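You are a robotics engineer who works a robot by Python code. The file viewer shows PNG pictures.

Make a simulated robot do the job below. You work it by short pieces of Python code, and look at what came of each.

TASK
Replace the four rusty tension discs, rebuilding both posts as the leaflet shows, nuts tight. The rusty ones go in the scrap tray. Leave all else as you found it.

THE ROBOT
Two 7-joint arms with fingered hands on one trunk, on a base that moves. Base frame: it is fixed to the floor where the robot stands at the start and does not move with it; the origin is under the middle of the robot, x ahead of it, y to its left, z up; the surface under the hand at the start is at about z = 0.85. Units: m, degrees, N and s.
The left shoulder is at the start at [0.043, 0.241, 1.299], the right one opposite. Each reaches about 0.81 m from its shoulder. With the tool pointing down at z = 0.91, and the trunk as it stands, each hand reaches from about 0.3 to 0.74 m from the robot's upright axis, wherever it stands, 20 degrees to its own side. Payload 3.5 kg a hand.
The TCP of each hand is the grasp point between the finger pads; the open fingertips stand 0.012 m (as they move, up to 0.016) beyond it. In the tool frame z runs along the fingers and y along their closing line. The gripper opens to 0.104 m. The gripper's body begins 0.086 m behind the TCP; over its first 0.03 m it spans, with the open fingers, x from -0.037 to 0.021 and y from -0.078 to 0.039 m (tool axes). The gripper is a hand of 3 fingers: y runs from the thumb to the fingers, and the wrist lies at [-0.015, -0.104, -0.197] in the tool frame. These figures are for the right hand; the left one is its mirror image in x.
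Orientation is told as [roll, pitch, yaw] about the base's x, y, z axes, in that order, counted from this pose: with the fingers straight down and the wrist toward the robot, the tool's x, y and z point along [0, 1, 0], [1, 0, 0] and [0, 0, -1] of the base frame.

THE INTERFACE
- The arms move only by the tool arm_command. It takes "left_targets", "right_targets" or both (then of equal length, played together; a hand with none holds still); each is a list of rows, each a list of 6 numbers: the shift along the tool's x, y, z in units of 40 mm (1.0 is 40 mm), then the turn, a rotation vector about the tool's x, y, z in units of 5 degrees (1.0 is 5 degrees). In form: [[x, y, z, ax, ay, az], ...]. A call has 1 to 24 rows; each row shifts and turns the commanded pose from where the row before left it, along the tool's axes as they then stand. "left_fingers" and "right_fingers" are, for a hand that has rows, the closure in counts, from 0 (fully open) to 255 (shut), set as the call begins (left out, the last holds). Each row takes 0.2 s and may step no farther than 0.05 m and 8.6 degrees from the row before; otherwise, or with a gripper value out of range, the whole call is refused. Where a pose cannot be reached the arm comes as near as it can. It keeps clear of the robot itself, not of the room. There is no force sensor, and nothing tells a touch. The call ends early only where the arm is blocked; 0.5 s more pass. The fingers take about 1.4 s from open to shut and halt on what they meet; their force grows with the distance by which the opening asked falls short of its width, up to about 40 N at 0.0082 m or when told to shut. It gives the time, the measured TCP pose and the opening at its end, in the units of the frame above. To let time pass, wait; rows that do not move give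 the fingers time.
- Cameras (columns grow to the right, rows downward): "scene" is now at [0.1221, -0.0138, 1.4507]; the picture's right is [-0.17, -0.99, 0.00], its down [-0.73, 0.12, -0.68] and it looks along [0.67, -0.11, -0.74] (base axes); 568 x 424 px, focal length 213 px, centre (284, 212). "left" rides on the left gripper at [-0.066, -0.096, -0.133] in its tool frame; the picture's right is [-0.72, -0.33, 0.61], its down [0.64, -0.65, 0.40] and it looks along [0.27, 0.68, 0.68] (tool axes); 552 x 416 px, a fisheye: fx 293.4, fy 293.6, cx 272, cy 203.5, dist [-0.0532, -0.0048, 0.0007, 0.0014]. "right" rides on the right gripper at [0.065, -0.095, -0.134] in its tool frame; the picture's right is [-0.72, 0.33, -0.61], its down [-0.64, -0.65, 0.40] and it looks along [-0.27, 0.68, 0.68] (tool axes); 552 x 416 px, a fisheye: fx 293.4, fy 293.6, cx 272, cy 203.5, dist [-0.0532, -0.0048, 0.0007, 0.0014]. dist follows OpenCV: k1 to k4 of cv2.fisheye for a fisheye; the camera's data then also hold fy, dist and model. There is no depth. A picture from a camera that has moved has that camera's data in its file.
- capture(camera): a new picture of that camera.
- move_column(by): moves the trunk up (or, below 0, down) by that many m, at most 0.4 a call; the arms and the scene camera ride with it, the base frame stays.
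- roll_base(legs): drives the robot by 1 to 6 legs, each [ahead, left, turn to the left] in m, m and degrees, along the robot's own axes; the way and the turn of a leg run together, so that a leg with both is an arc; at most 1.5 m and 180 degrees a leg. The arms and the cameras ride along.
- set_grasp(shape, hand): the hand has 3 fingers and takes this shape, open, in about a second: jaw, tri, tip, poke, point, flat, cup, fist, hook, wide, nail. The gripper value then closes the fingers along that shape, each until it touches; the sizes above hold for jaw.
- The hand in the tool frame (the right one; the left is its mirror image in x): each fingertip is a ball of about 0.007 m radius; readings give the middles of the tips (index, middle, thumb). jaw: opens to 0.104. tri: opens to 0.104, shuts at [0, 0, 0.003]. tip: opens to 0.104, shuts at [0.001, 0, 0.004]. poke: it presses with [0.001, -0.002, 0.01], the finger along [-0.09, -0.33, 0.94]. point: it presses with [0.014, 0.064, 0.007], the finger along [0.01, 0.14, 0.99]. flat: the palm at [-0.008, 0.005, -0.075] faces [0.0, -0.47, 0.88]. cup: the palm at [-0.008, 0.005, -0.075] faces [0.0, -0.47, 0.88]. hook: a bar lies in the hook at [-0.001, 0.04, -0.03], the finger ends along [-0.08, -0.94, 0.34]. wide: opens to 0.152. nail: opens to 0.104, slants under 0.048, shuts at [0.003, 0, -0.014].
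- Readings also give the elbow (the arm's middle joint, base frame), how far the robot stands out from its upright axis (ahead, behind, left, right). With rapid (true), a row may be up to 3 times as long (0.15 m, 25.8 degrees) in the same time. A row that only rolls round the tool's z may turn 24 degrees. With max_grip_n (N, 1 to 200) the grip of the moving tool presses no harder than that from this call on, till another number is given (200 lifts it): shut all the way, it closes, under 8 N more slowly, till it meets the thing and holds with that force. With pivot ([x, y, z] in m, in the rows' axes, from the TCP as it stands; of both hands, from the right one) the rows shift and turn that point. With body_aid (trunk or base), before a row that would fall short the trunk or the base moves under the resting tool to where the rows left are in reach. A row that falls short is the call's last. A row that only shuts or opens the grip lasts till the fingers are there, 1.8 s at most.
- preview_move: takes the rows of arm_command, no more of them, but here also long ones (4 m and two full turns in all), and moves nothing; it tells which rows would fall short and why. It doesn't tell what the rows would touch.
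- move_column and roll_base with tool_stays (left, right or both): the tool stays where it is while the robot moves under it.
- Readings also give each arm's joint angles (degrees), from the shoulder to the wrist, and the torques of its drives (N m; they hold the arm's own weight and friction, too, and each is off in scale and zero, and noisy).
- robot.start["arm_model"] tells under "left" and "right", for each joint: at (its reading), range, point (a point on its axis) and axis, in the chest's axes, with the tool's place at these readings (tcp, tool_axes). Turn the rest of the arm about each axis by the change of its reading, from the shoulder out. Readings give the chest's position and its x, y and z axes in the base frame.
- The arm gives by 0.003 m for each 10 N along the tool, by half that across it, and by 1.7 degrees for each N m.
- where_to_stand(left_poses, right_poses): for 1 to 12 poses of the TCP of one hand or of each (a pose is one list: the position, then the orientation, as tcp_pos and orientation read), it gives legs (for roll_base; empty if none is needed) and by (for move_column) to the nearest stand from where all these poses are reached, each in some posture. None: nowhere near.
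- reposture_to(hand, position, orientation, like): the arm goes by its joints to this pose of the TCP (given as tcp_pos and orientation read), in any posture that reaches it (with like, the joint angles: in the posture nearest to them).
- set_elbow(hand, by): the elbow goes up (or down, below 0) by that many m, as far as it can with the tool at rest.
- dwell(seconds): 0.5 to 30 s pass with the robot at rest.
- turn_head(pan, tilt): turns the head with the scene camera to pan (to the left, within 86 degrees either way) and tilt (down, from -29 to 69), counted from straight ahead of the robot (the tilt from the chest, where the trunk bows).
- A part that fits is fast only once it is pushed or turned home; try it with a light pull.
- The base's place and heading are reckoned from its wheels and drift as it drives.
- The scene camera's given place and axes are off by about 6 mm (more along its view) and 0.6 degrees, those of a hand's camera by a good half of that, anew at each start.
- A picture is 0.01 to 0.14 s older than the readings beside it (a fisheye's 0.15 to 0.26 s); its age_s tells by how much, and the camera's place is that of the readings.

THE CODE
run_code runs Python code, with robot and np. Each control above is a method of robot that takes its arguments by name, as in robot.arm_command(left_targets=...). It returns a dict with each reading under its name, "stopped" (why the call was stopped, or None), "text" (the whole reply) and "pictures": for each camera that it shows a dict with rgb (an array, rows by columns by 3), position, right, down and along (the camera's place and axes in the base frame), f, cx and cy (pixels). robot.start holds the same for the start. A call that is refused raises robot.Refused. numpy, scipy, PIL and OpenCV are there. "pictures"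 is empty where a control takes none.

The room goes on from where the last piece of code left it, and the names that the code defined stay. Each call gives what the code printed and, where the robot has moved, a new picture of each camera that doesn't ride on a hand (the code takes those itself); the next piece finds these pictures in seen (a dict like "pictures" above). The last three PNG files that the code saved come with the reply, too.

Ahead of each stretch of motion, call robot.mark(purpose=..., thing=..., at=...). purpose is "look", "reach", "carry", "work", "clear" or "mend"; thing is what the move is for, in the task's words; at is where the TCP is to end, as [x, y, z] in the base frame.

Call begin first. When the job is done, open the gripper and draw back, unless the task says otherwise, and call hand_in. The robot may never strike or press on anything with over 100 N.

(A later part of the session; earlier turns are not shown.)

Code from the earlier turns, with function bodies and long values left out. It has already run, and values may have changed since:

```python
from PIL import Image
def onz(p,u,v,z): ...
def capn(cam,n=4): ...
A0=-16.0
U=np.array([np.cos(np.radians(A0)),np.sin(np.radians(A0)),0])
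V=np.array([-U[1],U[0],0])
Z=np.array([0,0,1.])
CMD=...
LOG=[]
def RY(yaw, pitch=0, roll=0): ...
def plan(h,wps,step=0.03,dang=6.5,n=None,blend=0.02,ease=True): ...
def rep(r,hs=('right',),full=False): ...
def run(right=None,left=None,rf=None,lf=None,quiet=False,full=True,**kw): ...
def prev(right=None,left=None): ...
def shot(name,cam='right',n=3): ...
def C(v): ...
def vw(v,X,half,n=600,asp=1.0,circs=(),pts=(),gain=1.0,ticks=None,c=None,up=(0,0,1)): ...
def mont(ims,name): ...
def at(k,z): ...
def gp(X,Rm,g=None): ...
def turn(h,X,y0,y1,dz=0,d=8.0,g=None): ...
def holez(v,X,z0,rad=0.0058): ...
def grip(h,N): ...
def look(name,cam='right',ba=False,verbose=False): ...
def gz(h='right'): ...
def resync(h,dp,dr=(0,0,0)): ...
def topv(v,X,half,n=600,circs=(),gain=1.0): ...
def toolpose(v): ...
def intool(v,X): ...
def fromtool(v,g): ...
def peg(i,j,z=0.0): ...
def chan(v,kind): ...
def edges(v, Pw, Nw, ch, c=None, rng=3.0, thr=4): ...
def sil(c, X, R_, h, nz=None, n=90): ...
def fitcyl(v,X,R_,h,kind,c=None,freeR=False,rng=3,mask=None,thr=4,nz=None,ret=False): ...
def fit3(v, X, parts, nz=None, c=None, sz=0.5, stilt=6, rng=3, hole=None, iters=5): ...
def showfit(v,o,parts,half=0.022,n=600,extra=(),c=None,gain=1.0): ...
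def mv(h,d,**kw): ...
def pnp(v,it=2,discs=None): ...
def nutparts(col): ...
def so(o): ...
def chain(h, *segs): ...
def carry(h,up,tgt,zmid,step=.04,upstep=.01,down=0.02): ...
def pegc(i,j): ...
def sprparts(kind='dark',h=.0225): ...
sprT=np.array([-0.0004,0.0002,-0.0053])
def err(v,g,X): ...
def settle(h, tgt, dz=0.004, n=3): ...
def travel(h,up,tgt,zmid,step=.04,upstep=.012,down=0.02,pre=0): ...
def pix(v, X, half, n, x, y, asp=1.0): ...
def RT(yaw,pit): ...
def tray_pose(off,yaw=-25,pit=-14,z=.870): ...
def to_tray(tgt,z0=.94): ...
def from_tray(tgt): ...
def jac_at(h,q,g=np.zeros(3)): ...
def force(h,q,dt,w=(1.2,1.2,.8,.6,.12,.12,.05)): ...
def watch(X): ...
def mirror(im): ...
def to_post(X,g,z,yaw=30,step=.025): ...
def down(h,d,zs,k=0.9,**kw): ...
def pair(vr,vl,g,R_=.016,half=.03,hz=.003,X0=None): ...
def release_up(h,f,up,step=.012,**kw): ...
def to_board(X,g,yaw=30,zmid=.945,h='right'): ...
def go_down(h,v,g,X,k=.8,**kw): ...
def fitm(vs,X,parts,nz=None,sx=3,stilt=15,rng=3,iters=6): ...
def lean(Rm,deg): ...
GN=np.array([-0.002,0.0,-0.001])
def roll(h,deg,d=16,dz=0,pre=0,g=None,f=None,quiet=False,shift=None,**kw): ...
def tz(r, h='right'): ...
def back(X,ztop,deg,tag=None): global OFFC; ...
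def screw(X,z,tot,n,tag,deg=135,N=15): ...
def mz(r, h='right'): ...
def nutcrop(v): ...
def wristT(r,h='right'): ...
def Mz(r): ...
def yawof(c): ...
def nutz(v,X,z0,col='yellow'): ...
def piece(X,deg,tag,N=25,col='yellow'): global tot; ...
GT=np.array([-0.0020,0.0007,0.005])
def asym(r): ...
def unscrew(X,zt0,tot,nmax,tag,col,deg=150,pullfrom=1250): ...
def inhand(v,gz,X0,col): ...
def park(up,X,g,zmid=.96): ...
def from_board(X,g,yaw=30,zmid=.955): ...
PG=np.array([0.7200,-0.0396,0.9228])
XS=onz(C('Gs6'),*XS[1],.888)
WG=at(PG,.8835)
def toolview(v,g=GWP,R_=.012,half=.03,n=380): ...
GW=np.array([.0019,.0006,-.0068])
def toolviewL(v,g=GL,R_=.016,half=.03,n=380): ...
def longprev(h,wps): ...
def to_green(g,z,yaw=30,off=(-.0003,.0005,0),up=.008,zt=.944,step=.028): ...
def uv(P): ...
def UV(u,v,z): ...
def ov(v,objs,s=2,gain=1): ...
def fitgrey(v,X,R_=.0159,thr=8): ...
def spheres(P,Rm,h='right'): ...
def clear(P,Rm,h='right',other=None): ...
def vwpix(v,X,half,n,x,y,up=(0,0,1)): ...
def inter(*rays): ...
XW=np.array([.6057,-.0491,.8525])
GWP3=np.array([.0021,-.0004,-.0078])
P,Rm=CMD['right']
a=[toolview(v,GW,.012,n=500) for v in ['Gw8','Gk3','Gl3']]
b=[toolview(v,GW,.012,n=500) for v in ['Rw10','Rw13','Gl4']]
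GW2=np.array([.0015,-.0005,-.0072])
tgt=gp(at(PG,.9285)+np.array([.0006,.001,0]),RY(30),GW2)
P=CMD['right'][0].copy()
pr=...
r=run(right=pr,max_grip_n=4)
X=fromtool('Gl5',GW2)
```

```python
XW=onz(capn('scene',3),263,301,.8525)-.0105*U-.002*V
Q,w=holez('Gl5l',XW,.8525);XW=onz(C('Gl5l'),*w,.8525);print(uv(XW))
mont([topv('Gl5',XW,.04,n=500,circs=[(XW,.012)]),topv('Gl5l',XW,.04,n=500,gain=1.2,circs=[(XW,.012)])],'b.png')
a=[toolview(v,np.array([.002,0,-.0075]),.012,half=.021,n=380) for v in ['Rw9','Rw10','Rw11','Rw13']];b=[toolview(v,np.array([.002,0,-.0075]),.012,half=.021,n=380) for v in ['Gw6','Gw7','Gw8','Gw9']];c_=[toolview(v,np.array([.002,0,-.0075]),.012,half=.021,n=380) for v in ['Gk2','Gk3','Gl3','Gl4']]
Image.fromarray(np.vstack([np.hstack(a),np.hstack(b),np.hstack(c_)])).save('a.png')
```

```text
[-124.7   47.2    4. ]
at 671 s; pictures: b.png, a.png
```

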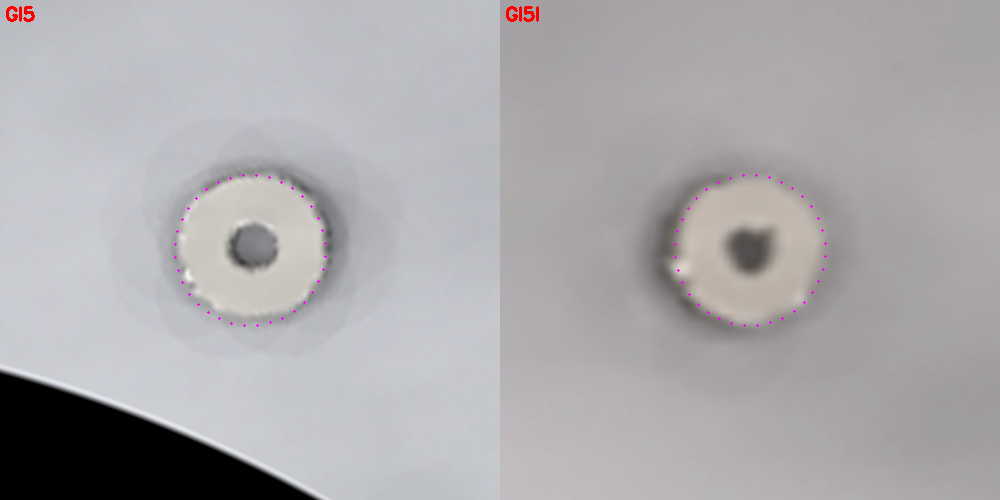

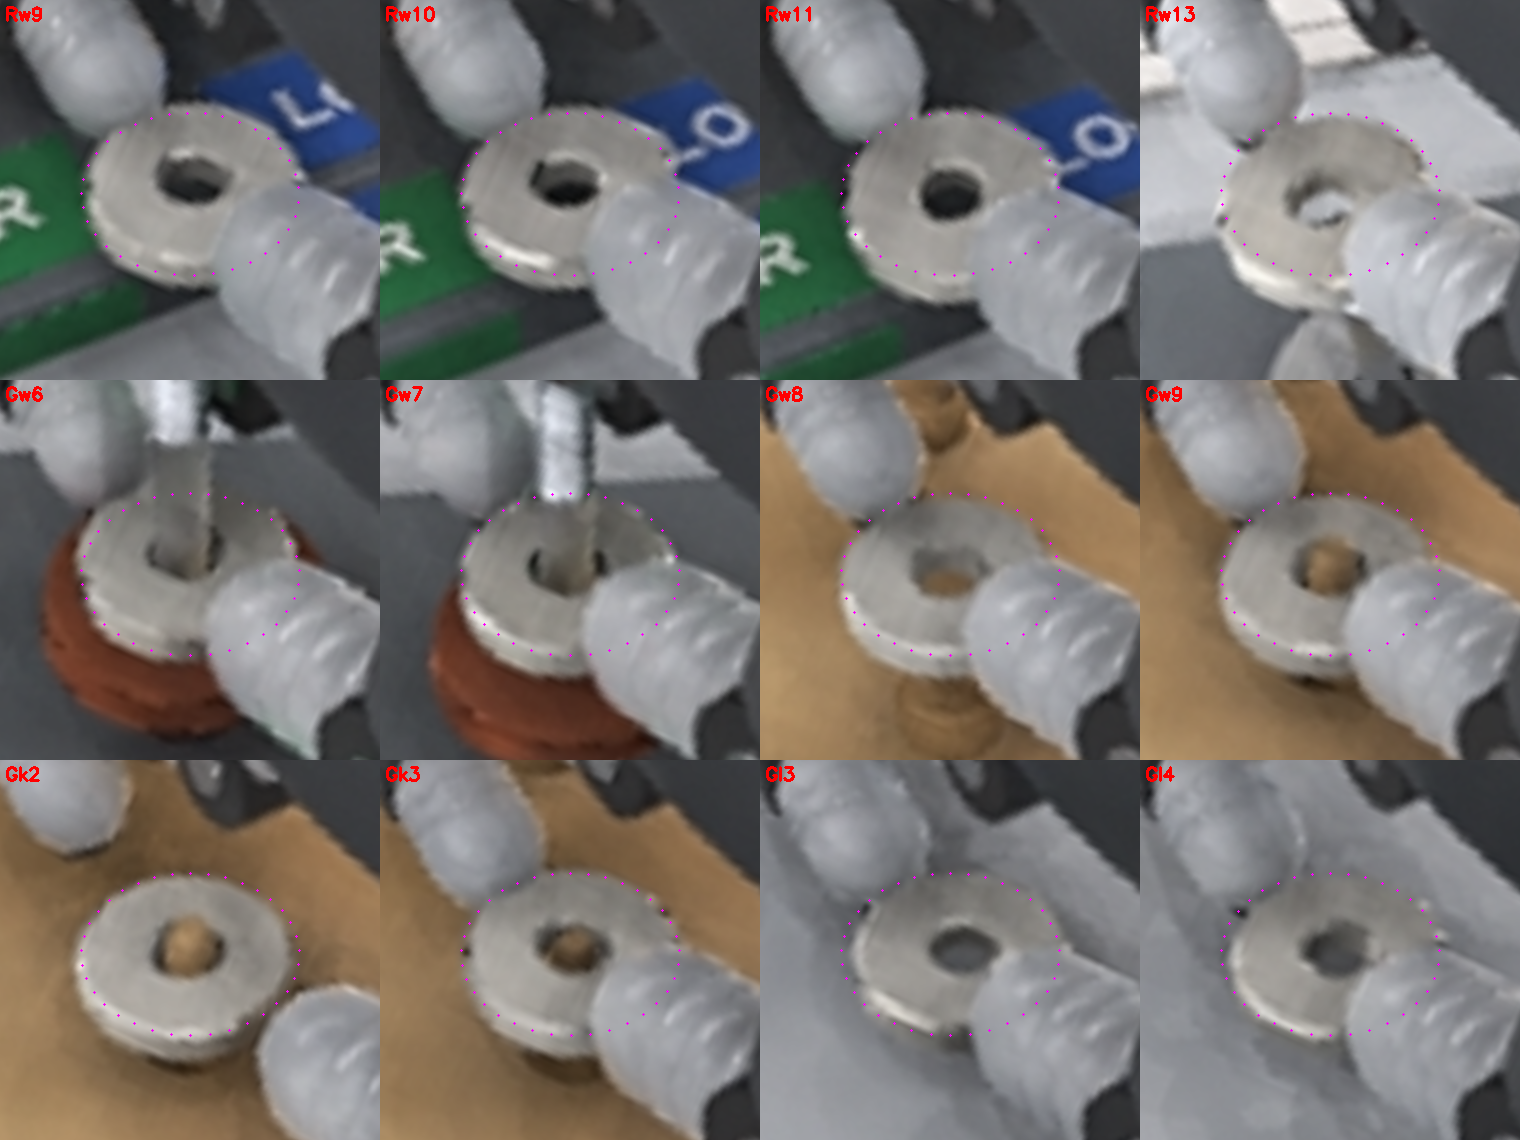

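```python
RW=RT(10,-1.5);GWP4=np.array([.0023,-.0002,-.0069])
XW=XW+.0003*U-.0002*V
print(clear(*gp(at(PG,.8835),RW,GWP4),other=CMD['left']),clear(*gp(XW,RW,GWP4),other=CMD['left']))
t=gp(XW+.010*Z+np.array([0,.001,0]),RW,GWP4);P=CMD['right'][0].copy()
robot.mark(purpose='mend',thing='dropped washer of the green post',at=[float(x) for x in gp(XW,RW,GWP4)[0]])
pr=chain('right',lambda:plan('right',[(at(P-.01*U,.936),None),(at(t[0]+.012*U-.004*V,.928),RW),(t[0]+.02*Z,None),(t[0]+.005*Z,None)],step=.028,blend=.025),lambda:settle('right',t,.005))
print(len(pr),np.min([clear(*p_,other=CMD['left'])[:4] for p_ in pr],0));prev(right=pr)
r=run(right=pr,rf=175,max_grip_n=20)
look('Gm1')
Q,w=holez('Gm1',XW,.8525);print(uv(onz(C('Gm1'),*w,.8525)),uv(XW));o=fitcyl('Gm1',XW,.012,.004,'bright',rng=3,thr=6);print(o and uv(o[0]),o)
d=err('Gm1',GWP4,XW)
mont([vw('Gm1',XW,.035,n=750,circs=[(XW,.012),(XW,.004),(XW-.004*Z,.012)])],'a.png')
```

```text
[3, 22, 33, 92, (np.int64(14), np.int64(3))] [48, 27, 2, 101, (np.int64(3), np.int64(1))]
13 [17 34 12 75]
every row is in reach
right fingertips at the last pose, as now bent (base frame): [[0.617, 0.042, 0.871], [0.607, 0.029, 0.91], [0.605, 0.041, 0.872]]
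right t 673.6 tcp [0.6132, 0.0368, 0.8575] err mm [-0.3 -1.7  1.9] deg [-0.1  0.  -0.3] gap 0.0318 stopped None
  tips [[0.0019, 0.0235, -0.0135], [-0.0089, -0.0041, -0.0471], [0.0017, -0.024, -0.0153]] 
  q [35.2, 18.4, -84.7, 111.8, -4.3, -87.0, 77.3] tq [6.63, -1.16, 1.34, 4.51, -0.52, 0.14, 0.12] chest [0.3127, 0.1188, 1.3011]
Gm1 landmarks 31 dv [ 0.2 -1.6  1.9] [ 0.03 -0.09 -0.23]
[-124.7   46.8    4. ] [-124.4   47.     4. ]
[-125.1   47.     4. ] (array([0.6127, 0.0401, 0.8525]), 0.012, 42, 0.30396342737845905)
Gm1 part at [0.6135 0.0392 0.8644] to target mm [ -0.2   0.6 -11.9]
at 674 s; pictures: scene, a.png
```

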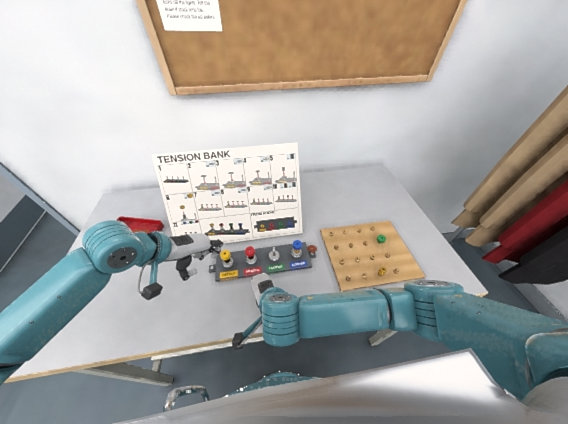

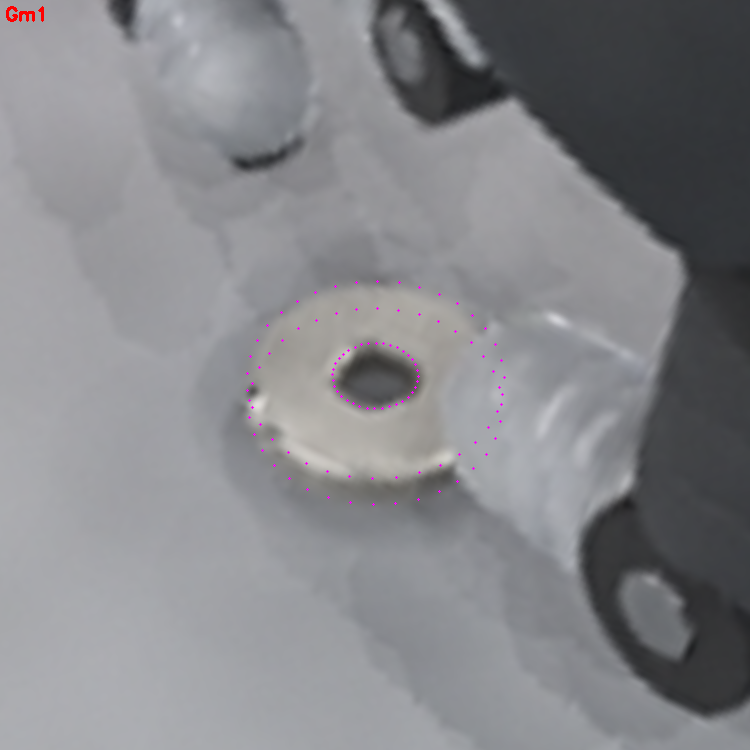

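```python
XW=np.array([.6130,.0399,.8525])
r=go_down('right','Gm1',GWP4,XW+np.array([-.0002,0,0]),k=.9)
look('Gm2');d=err('Gm2',GWP4,XW);print(intool('Gm2',XW))
mont([toolview('Gm2',GWP4,.012,n=600)],'a.png')
```

```text
Gm1 part at [0.6135 0.0392 0.8644] to target mm [ -0.7   0.7 -11.9]
right t 674.7 tcp [0.6132, 0.0367, 0.8459] err mm [ 0.4 -2.5  2.2] deg [-0.2  0.  -0.3] gap 0.0318 stopped None
  tips [[0.0019, 0.0235, -0.0135], [-0.0089, -0.0041, -0.0471], [0.0017, -0.024, -0.0153]] 
  q [35.2, 18.2, -86.1, 109.5, -5.0, -85.1, 78.8] tq [6.74, -1.91, 1.69, 4.12, -0.51, 0.09, 0.11] chest [0.3142, 0.1191, 1.302]
Gm2 landmarks 29 dv [ 0.6 -1.4  2.9] [-0.02 -0.14 -0.16]
Gm2 part at [0.6133 0.0401 0.8535] to target mm [-0.3 -0.2 -1. ]
[ 0.002  -0.0005 -0.0059]
at 675 s; pictures: scene, a.png
```

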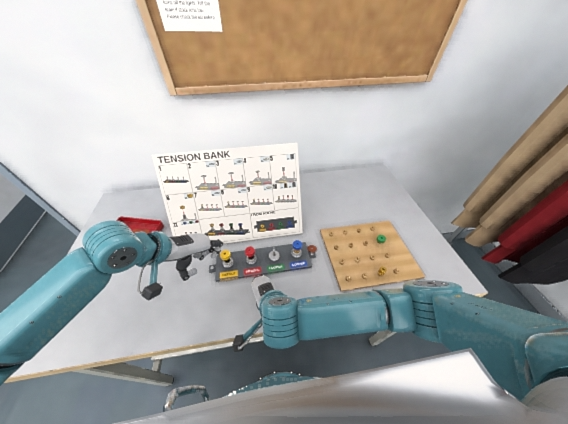

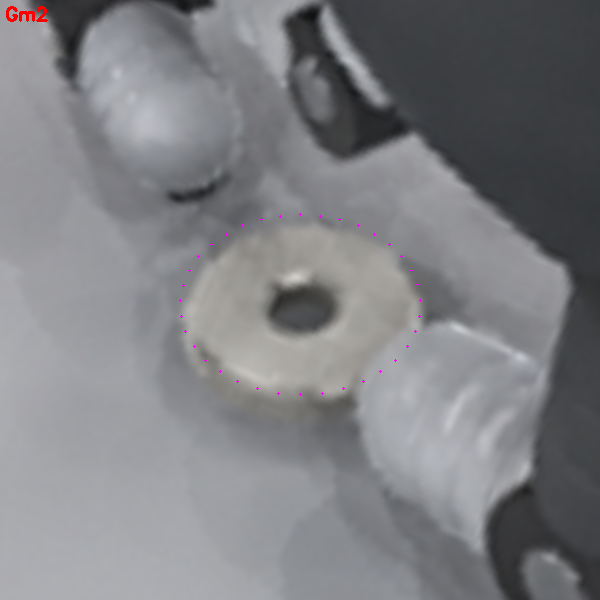

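```python
P,Rm=CMD['right'];P=P.copy()
r=run(right=[(P+np.array([0,-.0002,-.0011]),Rm)],quiet=True)
r=grip('right',2.5);rep(r,['right'],True)
look('Gm3');print(intool('Gm3',XW))
robot.mark(purpose='carry',thing='washer of the green post',at=[float(x) for x in gp(WG,RY(30),GW)[0]])
P,Rm=CMD['right'];P=P.copy()
r=run(right=[(P+z*Z,Rm) for z in (.002,.004,.007)],max_grip_n=2.5)
look('Gm4')
r=robot.dwell(seconds=1.5);print(r['right_finger_gap'],r['right_fingertips'])
look('Gm5')
G0_=np.array([.002,0,-.0075])
mont([toolview(v,G0_,.012,half=.021,n=380) for v in ['Gw8','Gm3','Gm4','Gm5']],'a.png')
```

```text
right t 676.5 tcp [0.6124, 0.0375, 0.8443] err mm [-0.4 -1.5  1.7] deg [-0.  -0.1 -0.3] gap 0.0179 stopped None
  tips [[0.0036, 0.0155, -0.0124], [-0.0086, -0.0041, -0.0511], [0.0019, -0.0189, -0.0149]] 
  q [35.1, 18.2, -86.1, 109.4, -5.1, -84.9, 78.8] tq [6.9, -0.62, 1.45, 3.74, -0.28, -0.06, 0.08] chest [0.3138, 0.1191, 1.302]
Gm3 landmarks 28 dv [ 0.2 -0.7  1.2] [ 0.07 -0.14 -0.2 ]
[ 0.0016  0.0001 -0.0087]
right t 677.5 tcp [0.6126, 0.0369, 0.8501] err mm [-0.2 -2.1  0.5] deg [ 0.   0.  -0.3] gap 0.0172 stopped None
  tips [[0.0036, 0.0155, -0.0124], [-0.0074, -0.0041, -0.0512], [0.0019, -0.0189, -0.0149]] 
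  q [35.4, 18.3, -85.7, 110.4, -4.6, -85.8, 78.3] tq [7.35, -1.5, 1.79, 4.5, -0.4, -0.06, 0.02] chest [0.3142, 0.1191, 1.3019]
Gm4 landmarks 29 dv [ 0.5 -0.9  0.4] [ 0.1  -0.1  -0.19]
0.0172 [[0.0036, 0.0155, -0.0124], [-0.0074, -0.0041, -0.0512], [0.0019, -0.0189, -0.0149]]
Gm5 landmarks 30 dv [ 0.4 -0.9  0.9] [ 0.05 -0.1  -0.22]
at 679 s; pictures: scene, a.png
```

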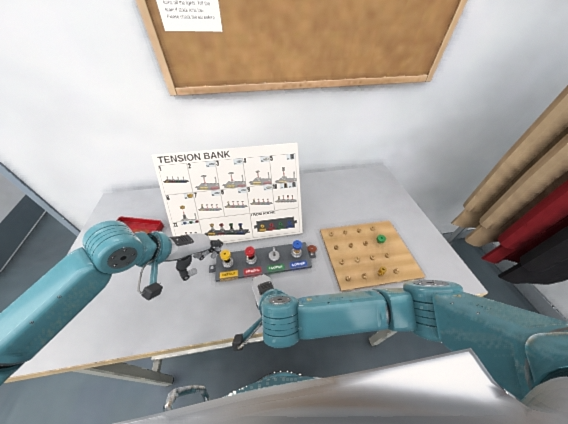

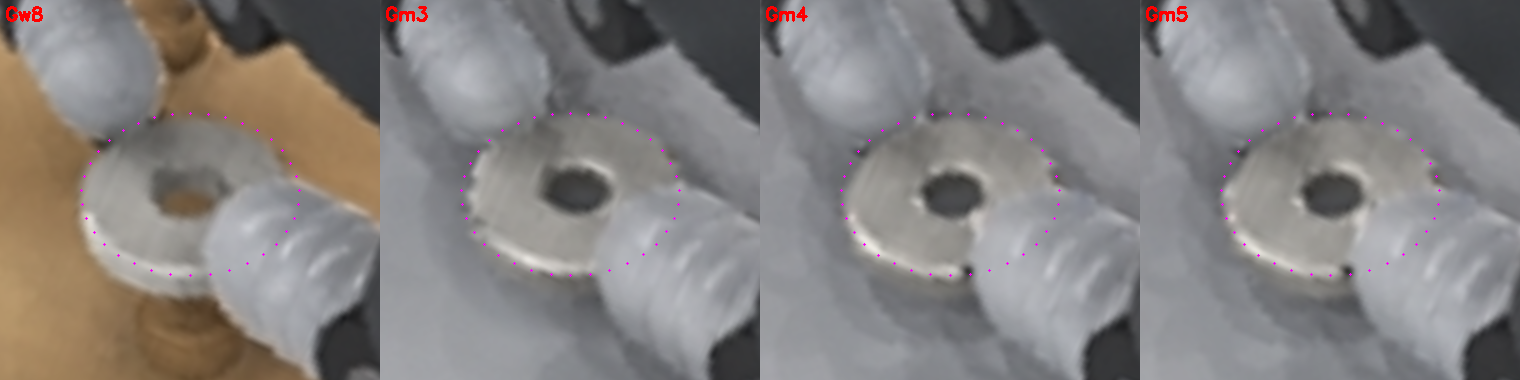

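```python
GW3=np.array([.0021,-.0004,-.0073])
pr=plan('right',[(UV(-108,36,42),RT(17,-1.5))],step=.010)
print(len(pr),np.min([clear(*p_,other=CMD['left'])[:4] for p_ in pr],0))
r=run(right=pr,max_grip_n=2.5)
look('Gm6')
mont([toolview(v,G0_,.012,half=.021,n=500) for v in ['Gw8','Gm5','Gm6']],'a.png')
```

```text
7 [37 32  9 79]
right t 680.7 tcp [0.6248, 0.0236, 0.8917] err mm [-1.3 -1.2  1.2] deg [ 0.2  0.2 -0.2] gap 0.0172 stopped None
  tips [[0.0036, 0.0155, -0.0124], [-0.0074, -0.0041, -0.0512], [0.0019, -0.0189, -0.0149]] 
  q [40.2, 22.5, -82.6, 117.5, 3.4, -84.9, 70.5] tq [7.95, -0.37, 2.18, 4.13, -0.32, 0.15, 0.02] chest [0.3142, 0.1191, 1.3019]
Gm6 landmarks 38 dv [-0.9  0.1 -1.3] [ 0.08 -0.2  -0.58]
at 681 s; pictures: scene, a.png
```

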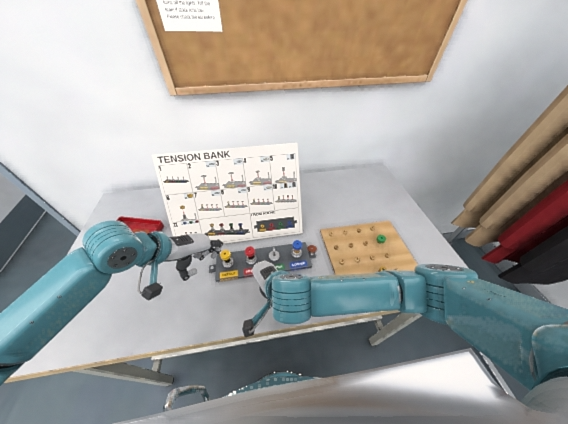

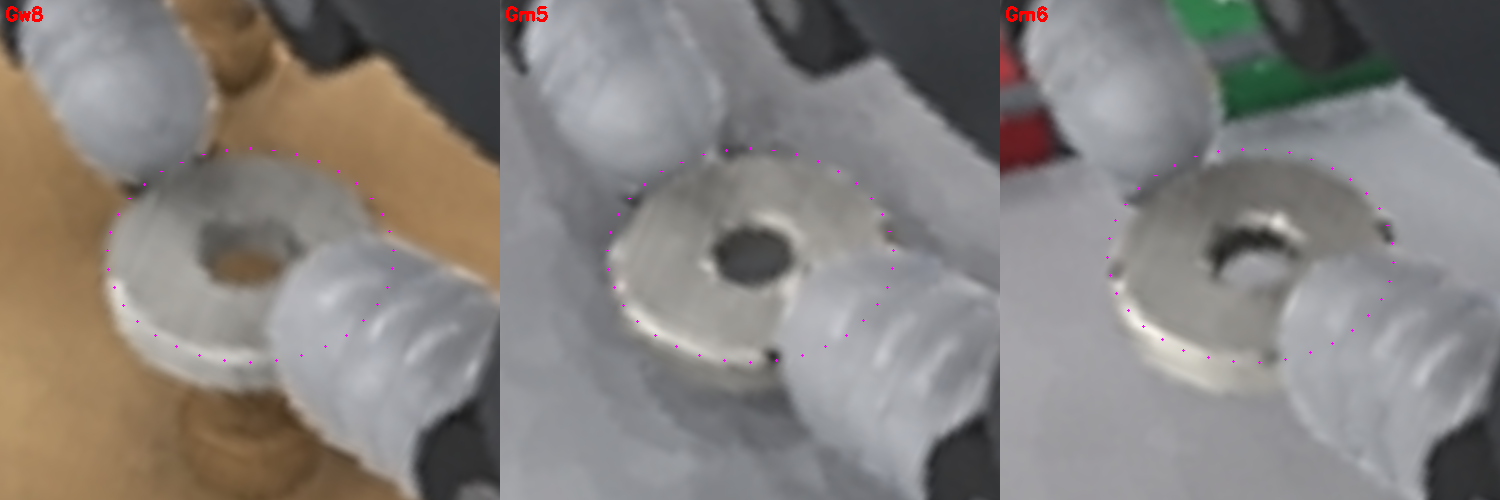

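```python
RW2=RT(25,-1.5)
tgt=gp(at(PG,.9275)+np.array([.0006,.001,0]),RW2,GW3)
pr=chain('right',lambda:plan('right',[(UV(-75,22,72),RT(22,-1.5)),(UV(-30,8,82),RW2),(at(tgt[0],.929),None),(tgt[0]+.003*Z,None)],step=.012,blend=.03),lambda:settle('right',tgt,.003,2))
print(len(pr),np.min([clear(*p_,other=CMD['left'])[:4] for p_ in pr],0))
r=run(right=pr,max_grip_n=2.5)
look('Gm7');look('Gm7l','left')
d=err('Gm7',GW3,at(PG,.9275))
X=fromtool('Gm7',GW3)
mont([vw(v,X,.03,n=750,circs=[(X,.012),(X,.004),(at(PG,.917),.002),(at(PG,.905),.003)],gain=g_) for v,g_ in (('Gm7',1),('Gm7l',1.25))],'a.png')
```

```text
16 [12 50 49 75]
right t 684.2 tcp [0.72, -0.0429, 0.9218] err mm [-1.5 -2.3  1.6] deg [-0.   0.1 -0.5] gap 0.0172 stopped None
  tips [[0.0036, 0.0155, -0.0124], [-0.0074, -0.0041, -0.0512], [0.0019, -0.0189, -0.0149]] 
  q [52.5, 28.8, -76.1, 106.1, 23.9, -67.3, 53.5] tq [10.34, -0.1, 3.31, 3.02, -0.35, 0.3, 0.08] chest [0.3142, 0.1191, 1.3015]
Gm7 landmarks 49 dv [-0.7 -1.4  1.3] [ 0.03  0.08 -0.43]
Gm7l landmarks 29 dv [2.5 2.3 0.2] [ 0.06 -0.04  0.01]
Gm7 part at [ 0.7199 -0.04    0.9288] to target mm [ 0.1  0.4 -1.3]
at 684 s; pictures: scene, a.png
```

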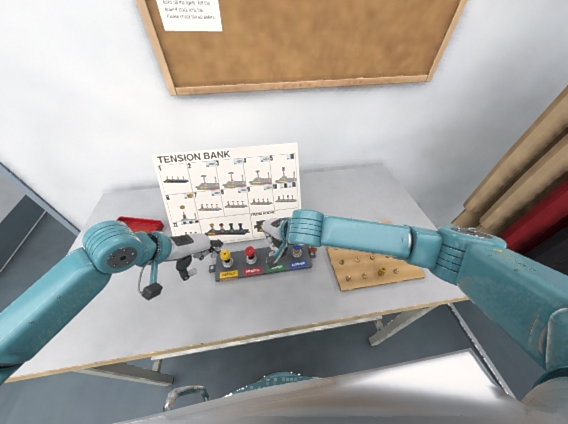

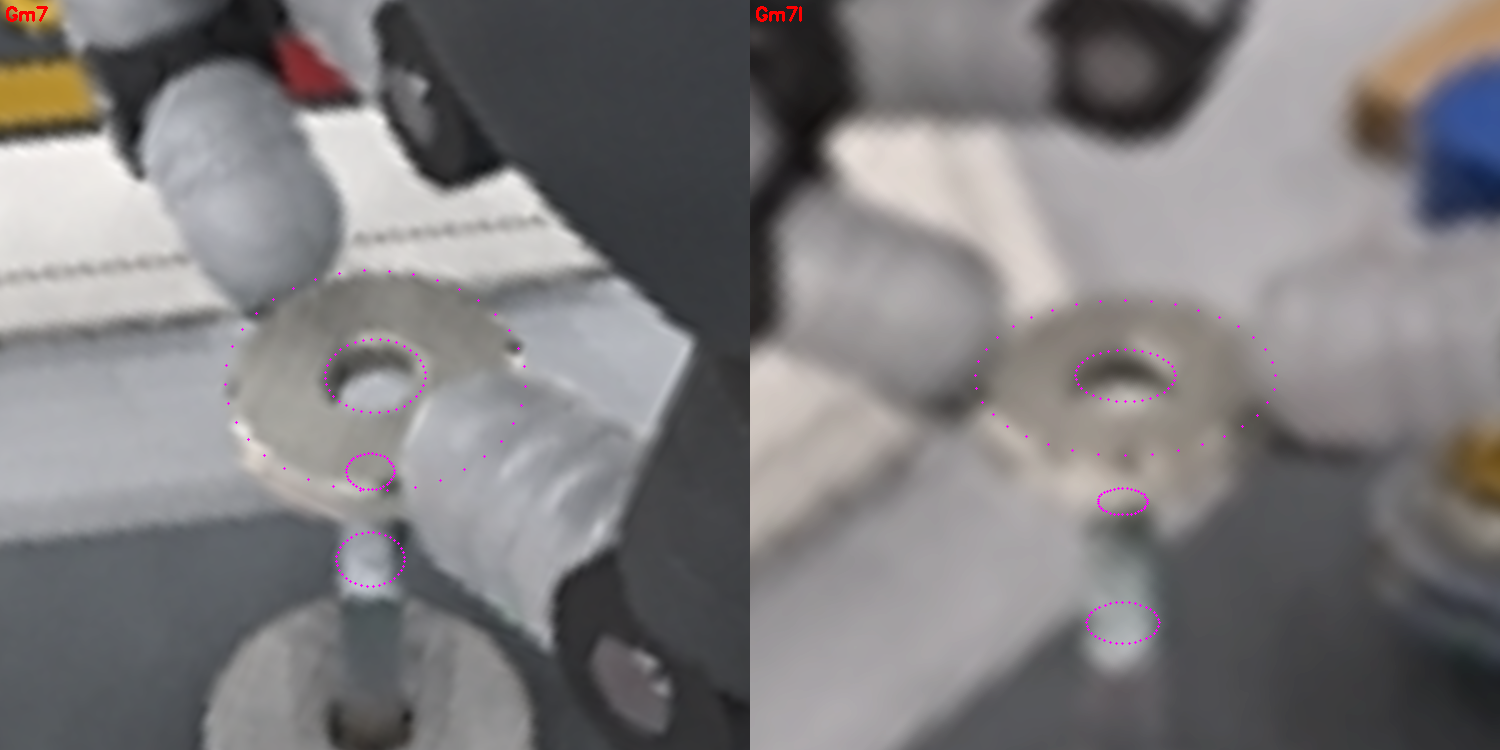

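```python
r=down('right',np.array([0,.0005]),[.002,.006,.011,.016,.020],k=1,max_grip_n=2.5)
look('Gm8');look('Gm8l','left')
d=err('Gm8',GW3,WG)
X=fromtool('Gm8',GW3)
mont([vw(v,X,.03,n=750,circs=[(X,.012),(X,.004)],gain=g_) for v,g_ in (('Gm8',1),('Gm8l',1.25))],'a.png')
```

```text
right t 685.5 tcp [0.7211, -0.0412, 0.902] err mm [-0.4 -1.1  1.8] deg [-0.   0.1 -0.5] gap 0.0173 stopped None
  tips [[0.0036, 0.0155, -0.0124], [-0.0074, -0.0041, -0.0512], [0.0019, -0.0189, -0.0149]] 
  q [50.7, 28.1, -76.8, 103.4, 21.8, -64.7, 53.5] tq [10.02, -0.23, 3.07, 3.13, -0.24, 0.39, 0.12] chest [0.3141, 0.119, 1.3015]
Gm8 landmarks 44 dv [-0.4 -0.9  2.1] [ 0.03  0.08 -0.4 ]
Gm8l landmarks 29 dv [2.5 2.3 0.2] [ 0.08 -0.04  0.02]
Gm8 part at [ 0.7202 -0.039   0.9096] to target mm [ -0.2  -0.6 -26.1]
at 686 s; pictures: scene, a.png
```

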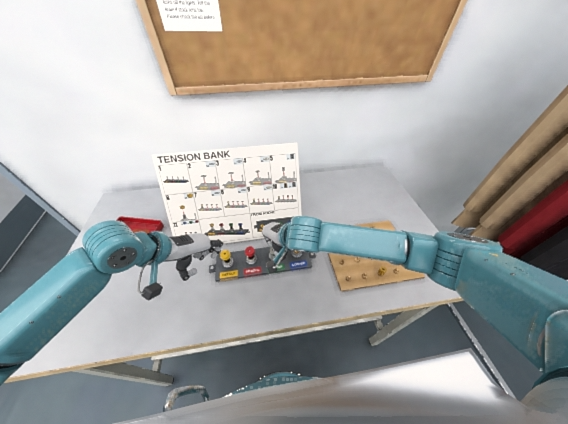

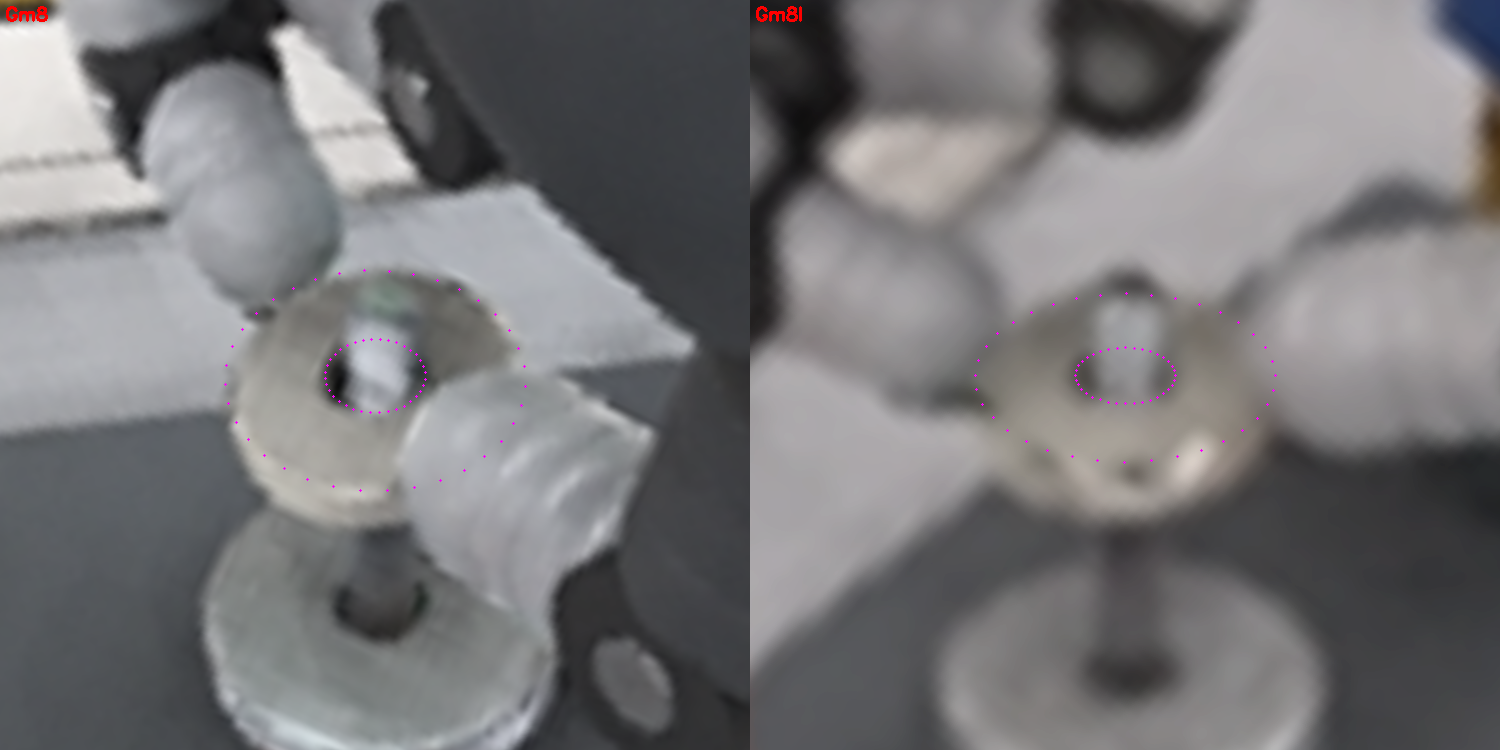

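```python
r=down('right',np.array([-.0002,-.0004]),[.004,.011,.018,.023,.0252],k=1,max_grip_n=2.5)
look('Gm9');d=err('Gm9',GW3,WG)
if abs(d[2])<.003:
    robot.mark(purpose='clear',thing='washer of the green post',at=[float(x) for x in at(CMD['right'][0],.925)])
    r=release_up('right',150,.05,max_grip_n=20)
    look('Gm10');look('Gm10l','left')
    mont([vw(v,WG,.03,n=750,circs=[(WG,.012),(WG,.004),(at(PG,.8795),.016)],gain=g_) for v,g_ in (('Gm10',1),('Gm10l',1.25))],'a.png')
for i in range(92,112):
    c,r_=LOG[i];yaw=np.degrees(np.arctan2(c['right'][1][1,1],c['right'][1][0,1]))-A0
    print(i,r_['t'],r_['right_finger_gap'],c['right'][0],round(yaw),r_['right_joint angles'])
print(XS,sprT,GN,GT)
```

```text
right t 686.8 tcp [0.7204, -0.0425, 0.8764] err mm [-0.9 -2.   1.4] deg [-0.1  0.1 -0.5] gap 0.0173 stopped None
  tips [[0.0036, 0.0155, -0.0124], [-0.0074, -0.0041, -0.0512], [0.0019, -0.0189, -0.0149]] 
  q [48.5, 27.2, -77.4, 99.9, 19.4, -61.3, 53.5] tq [8.93, -0.27, 2.69, 2.52, -0.14, 0.28, 0.07] chest [0.314, 0.1191, 1.3016]
Gm9 landmarks 41 dv [-0.2 -0.5  2.1] [ 0.09  0.05 -0.4 ]
Gm9 part at [ 0.7202 -0.039   0.8844] to target mm [-0.2 -0.6 -0.9]
Gm10 landmarks 49 dv [-0.1 -1.5 -1.4] [ 0.08  0.   -0.45]
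Gm10l landmarks 29 dv [2.3 2.1 0.3] [ 0.07 -0.05  0.03]
92 243.8 0.0395 [ 0.5296 -0.3417  0.935 ] 30 [67.1, 91.7, -99.7, 117.1, 70.6, -20.9, 2.5]
93 249.7 0.0354 [ 0.526  -0.3524  0.8827] 30 [61.7, 86.2, -102.6, 108.9, 67.2, -12.4, 3.5]
94 250.2 0.0354 [ 0.5261 -0.3543  0.8835] 30 [61.9, 86.4, -102.7, 108.7, 69.3, -12.5, 1.3]
95 251.7 0.0119 [ 0.5261 -0.3543  0.8835] 30 [62.0, 86.4, -102.7, 108.7, 69.3, -12.5, 1.4]
96 256.8 0.0093 [0.7577 0.0964 0.9398] 30 [66.5, 5.1, -88.9, 87.7, 31.5, -67.0, 60.6]
97 258.1 0.0093 [0.757  0.0961 0.9248] 30 [64.9, 4.8, -89.6, 85.8, 29.9, -65.2, 60.7]
98 259.5 0.0096 [0.7569 0.0955 0.904 ] 30 [63.0, 4.5, -90.4, 83.4, 28.1, -62.8, 60.6]
99 261.9 0.035 [0.7569 0.0955 0.936 ] 30 [66.2, 5.4, -89.3, 87.6, 31.1, -66.4, 60.9]
100 265.9 0.0395 [ 0.6301 -0.379   0.8932] 30 [65.0, 71.6, -94.7, 89.7, 92.9, -22.3, -18.5]
101 267.5 0.0395 [ 0.6306 -0.3791  0.8797] 30 [66.6, 70.3, -98.7, 88.0, 95.2, -19.6, -20.2]
102 268.8 0.0191 [ 0.6306 -0.3791  0.8797] 30 [66.6, 70.4, -98.7, 88.2, 95.0, -19.7, -20.1]
103 274.1 0.0179 [0.7547 0.0941 0.9372] 115 [74.1, -3.4, -89.7, 48.3, 110.2, -63.3, -73.6]
104 274.6 0.018 [0.7547 0.0941 0.9365] 115 [73.9, -3.4, -89.8, 48.1, 110.2, -63.3, -73.8]
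105 276.2 0.0185 [0.7538 0.0939 0.9245] 115 [72.6, -4.2, -89.5, 45.9, 109.9, -63.1, -75.6]
106 279.7 0.0189 [0.7582 0.0998 0.9239] -20 [62.7, -12.4, -88.8, 69.2, 22.8, -94.9, 102.4]
107 283.2 0.0387 [0.7551 0.0946 0.9258] 115 [71.8, -4.6, -87.0, 44.9, 108.3, -64.6, -76.1]
108 284.8 0.0214 [0.7551 0.0946 0.9258] 115 [71.9, -4.5, -87.2, 45.3, 108.1, -64.4, -75.6]
109 288.1 0.0211 [0.7582 0.0981 0.9254] -20 [63.3, -12.2, -89.2, 69.7, 23.5, -95.1, 102.6]
110 291.8 0.0373 [0.7551 0.0946 0.9245] 115 [71.9, -5.0, -87.5, 44.5, 108.5, -64.5, -76.2]
111 293.3 0.0188 [0.7551 0.0946 0.9245] 115 [71.9, -5.0, -87.5, 44.6, 108.5, -64.4, -76.0]
[ 0.5394 -0.3035  0.888 ] [-0.0004  0.0002 -0.0053] [-0.002  0.    -0.001] [-0.002   0.0007  0.005 ]
at 690 s; pictures: scene, a.png
```

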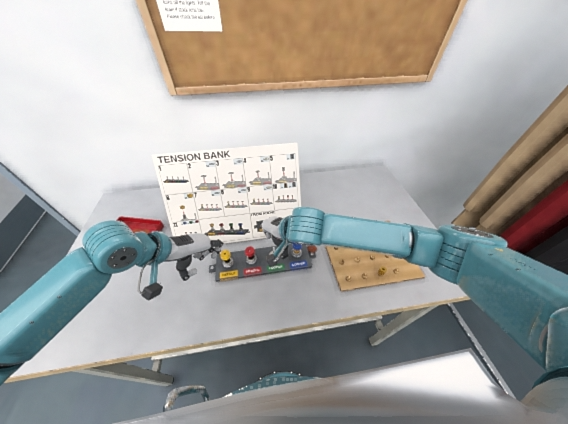

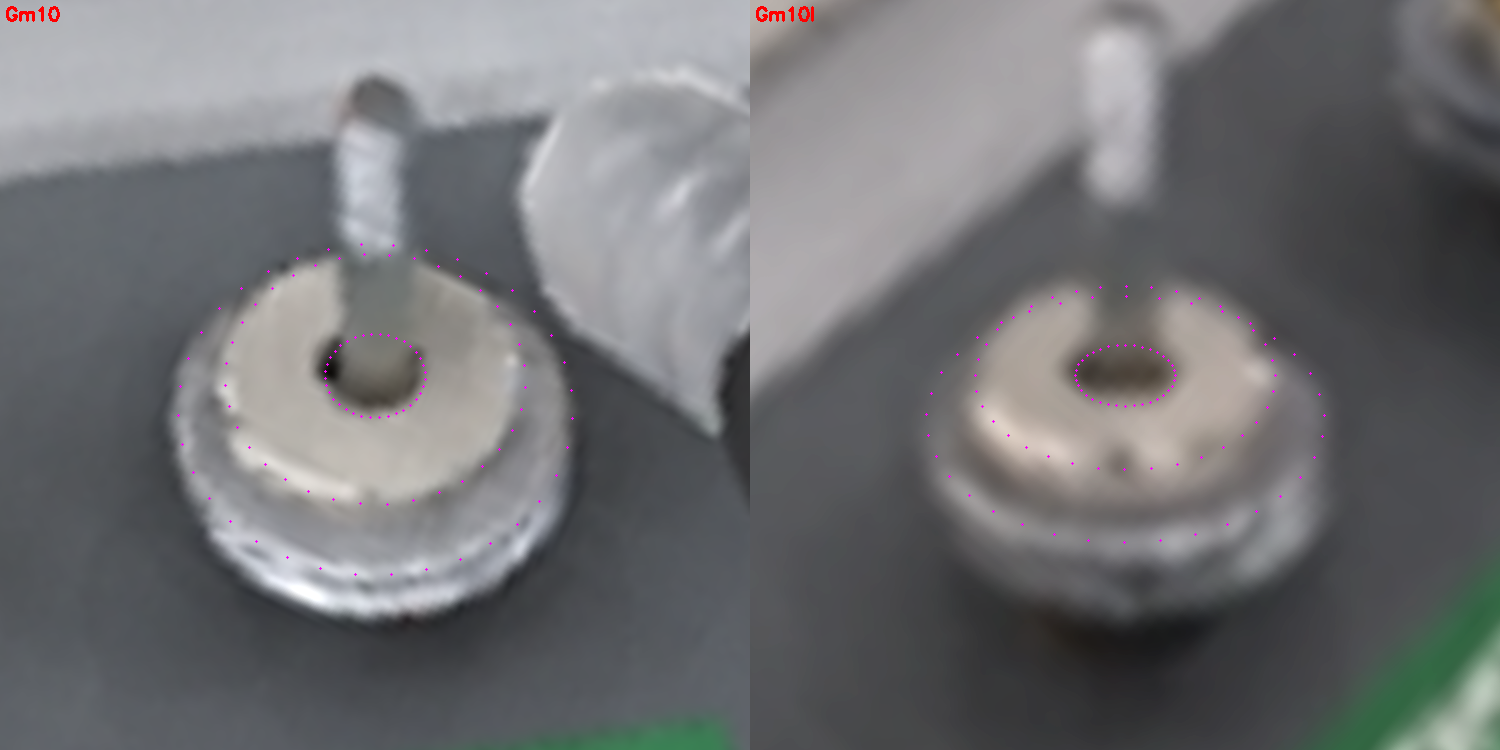

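```python
tS=gp(XS,RY(30),sprT)
robot.mark(purpose='reach',thing='brass spring of the green post',at=[float(x) for x in tS[0]])
P=CMD['right'][0].copy()
pr=plan('right',[(at(P-.01*U,.94),None),(at(P-.04*U-.1*V,.945),RY(30)),(at(tS[0],.935),None),(at(tS[0],.925),None)],step=.04,blend=.035)
print(len(pr),np.min([clear(*p_,other=CMD['left'])[:4] for p_ in pr],0))
r=run(right=pr)
r=robot.set_grasp(shape='jaw',hand='right');print(r['stopped'],r['right_tcp_pos'],r['right_fingertips'])
look('Gp1')
pb=[dict(R=.0086,h=.0225,kind='bright',sign=-1,thr=8)]
mont([vw('Gp1',XS-.011*Z,.035,n=750,circs=[(XS,.0086),(XS-.0225*Z,.0086)]),vw('Gs6',XS-.011*Z,.035,n=750,circs=[(XS,.0086),(XS-.0225*Z,.0086)])],'a.png')
```

```text
11 [ 24  80  81 108]
right t 692.3 tcp [0.5363, -0.3055, 0.9273] err mm [-2.8 -2.4  2.3] deg [ 0.2  0.  -0.4] gap 0.0426 stopped None
  tips [[0.0011, 0.0292, -0.0138], [-0.0083, -0.0048, -0.0478], [0.0014, -0.0302, -0.0152]] 
  q [41.8, 88.3, -75.7, 121.8, 51.3, -23.9, 22.6] tq [4.28, 7.36, 2.81, 1.34, 0.15, 0.46, 0.02] chest [0.3142, 0.1191, 1.3016]
None [0.5364, -0.3053, 0.9272] [[0.0054, 0.0592, 0.0025], [-0.0106, 0.052, 0.0056], [-0.0002, -0.0591, 0.0021]]
Gp1 landmarks 10 dv [-1.  -1.   1.1] [ 0.23 -0.08 -0.33]
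at 693 s; pictures: scene, a.png
```

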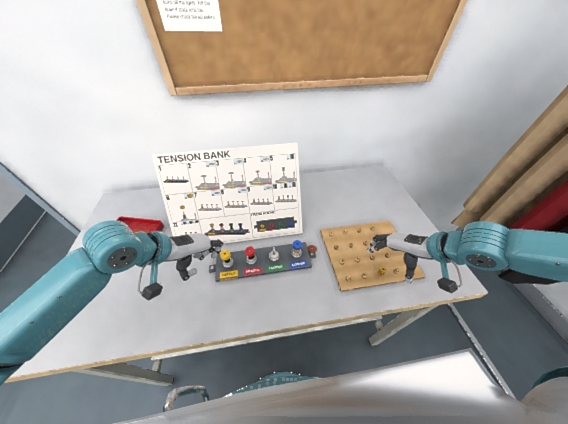

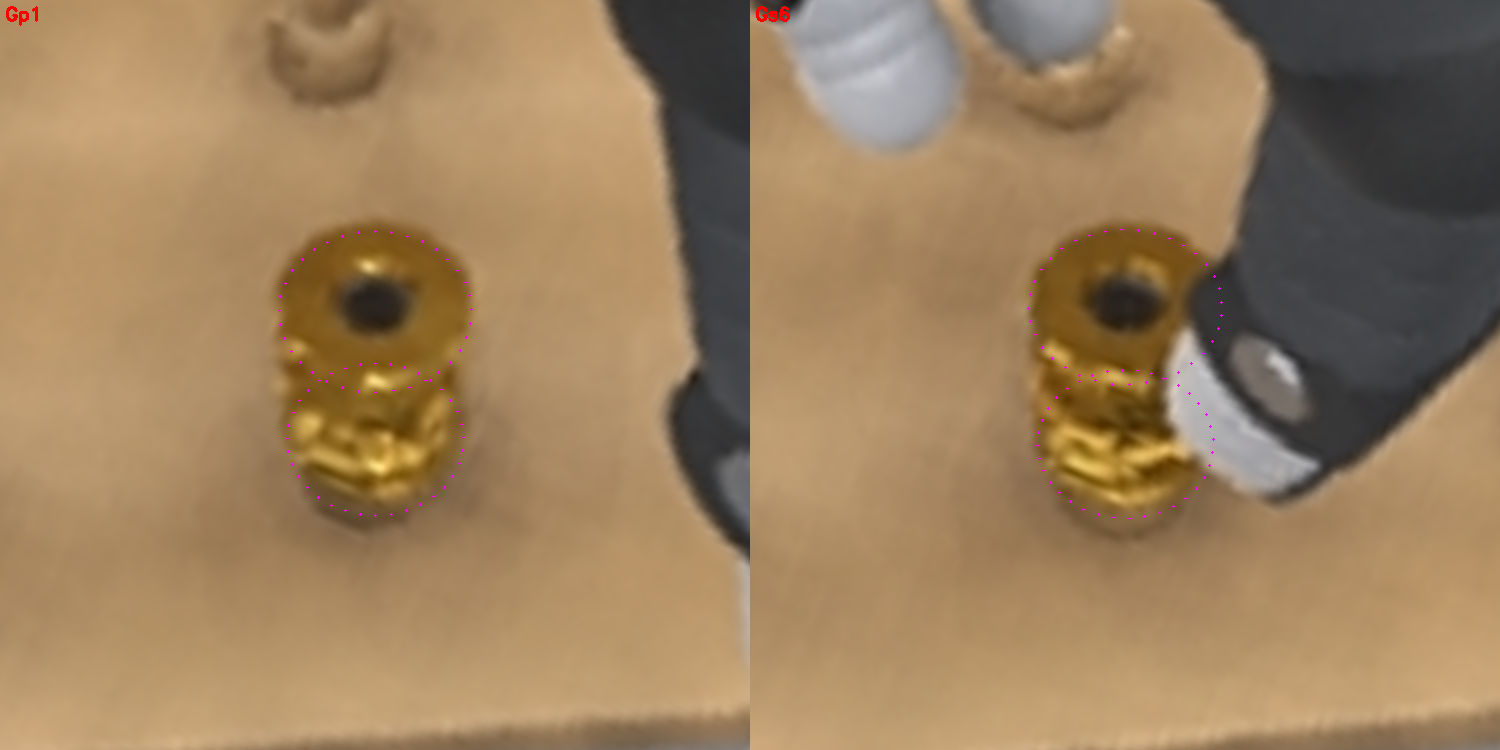

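```python
XS2=at(XS,.8887)
for v in ['Gs2','Gs3','Gs4','Gs5']:
    P,Rm=toolpose(v);X0=P+Rm@sprT
    print(v,inhand(v,sprT[2],X0,'x'))
GS=np.array([-.0012,.0002,-.0053])
d=err('Gp1',GS,XS2)
r=down('right',d,np.array([.04,.16,.36,.6,.8,.93,1])*(-d[2]),k=.9,rf=170,max_grip_n=20)
look('Gp2');d=err('Gp2',GS,XS2)
mont([vw('Gp2',XS-.011*Z,.035,n=750,circs=[(XS2,.0086),(XS2-.0225*Z,.0086)]),toolview('Gs4',sprT,.0086,half=.035,n=750)],'a.png')
```

```text
Gs2 [-0.0052 -0.0034 -0.0053]
Gs3 [-0.0031 -0.0024 -0.0053]
Gs4 [-0.0031 -0.0024 -0.0053]
Gs5 [-0.0026 -0.0018 -0.0053]
Gp1 part at [ 0.5385 -0.3053  0.9314] to target mm [  0.8   1.8 -42.7]
right t 695.2 tcp [0.538, -0.3029, 0.8829] err mm [-1.8 -1.4  0.6] deg [ 0.2  0.1 -0.4] gap 0.0325 stopped None
  tips [[0.0061, 0.0237, 0.004], [-0.0113, 0.0234, 0.0039], [-0.0006, -0.0234, 0.0029]] 
  q [37.4, 82.6, -77.0, 115.8, 41.2, -20.5, 29.0] tq [4.96, 8.1, 3.08, 2.0, 0.06, 0.34, 0.09] chest [0.3142, 0.1191, 1.3017]
Gp2 landmarks 5 dv [-0.4 -0.8 -0.6] [ 0.13  0.01 -0.25]
Gp2 part at [ 0.5399 -0.3034  0.887 ] to target mm [-0.5 -0.   1.7]
at 695 s; pictures: scene, a.png
```

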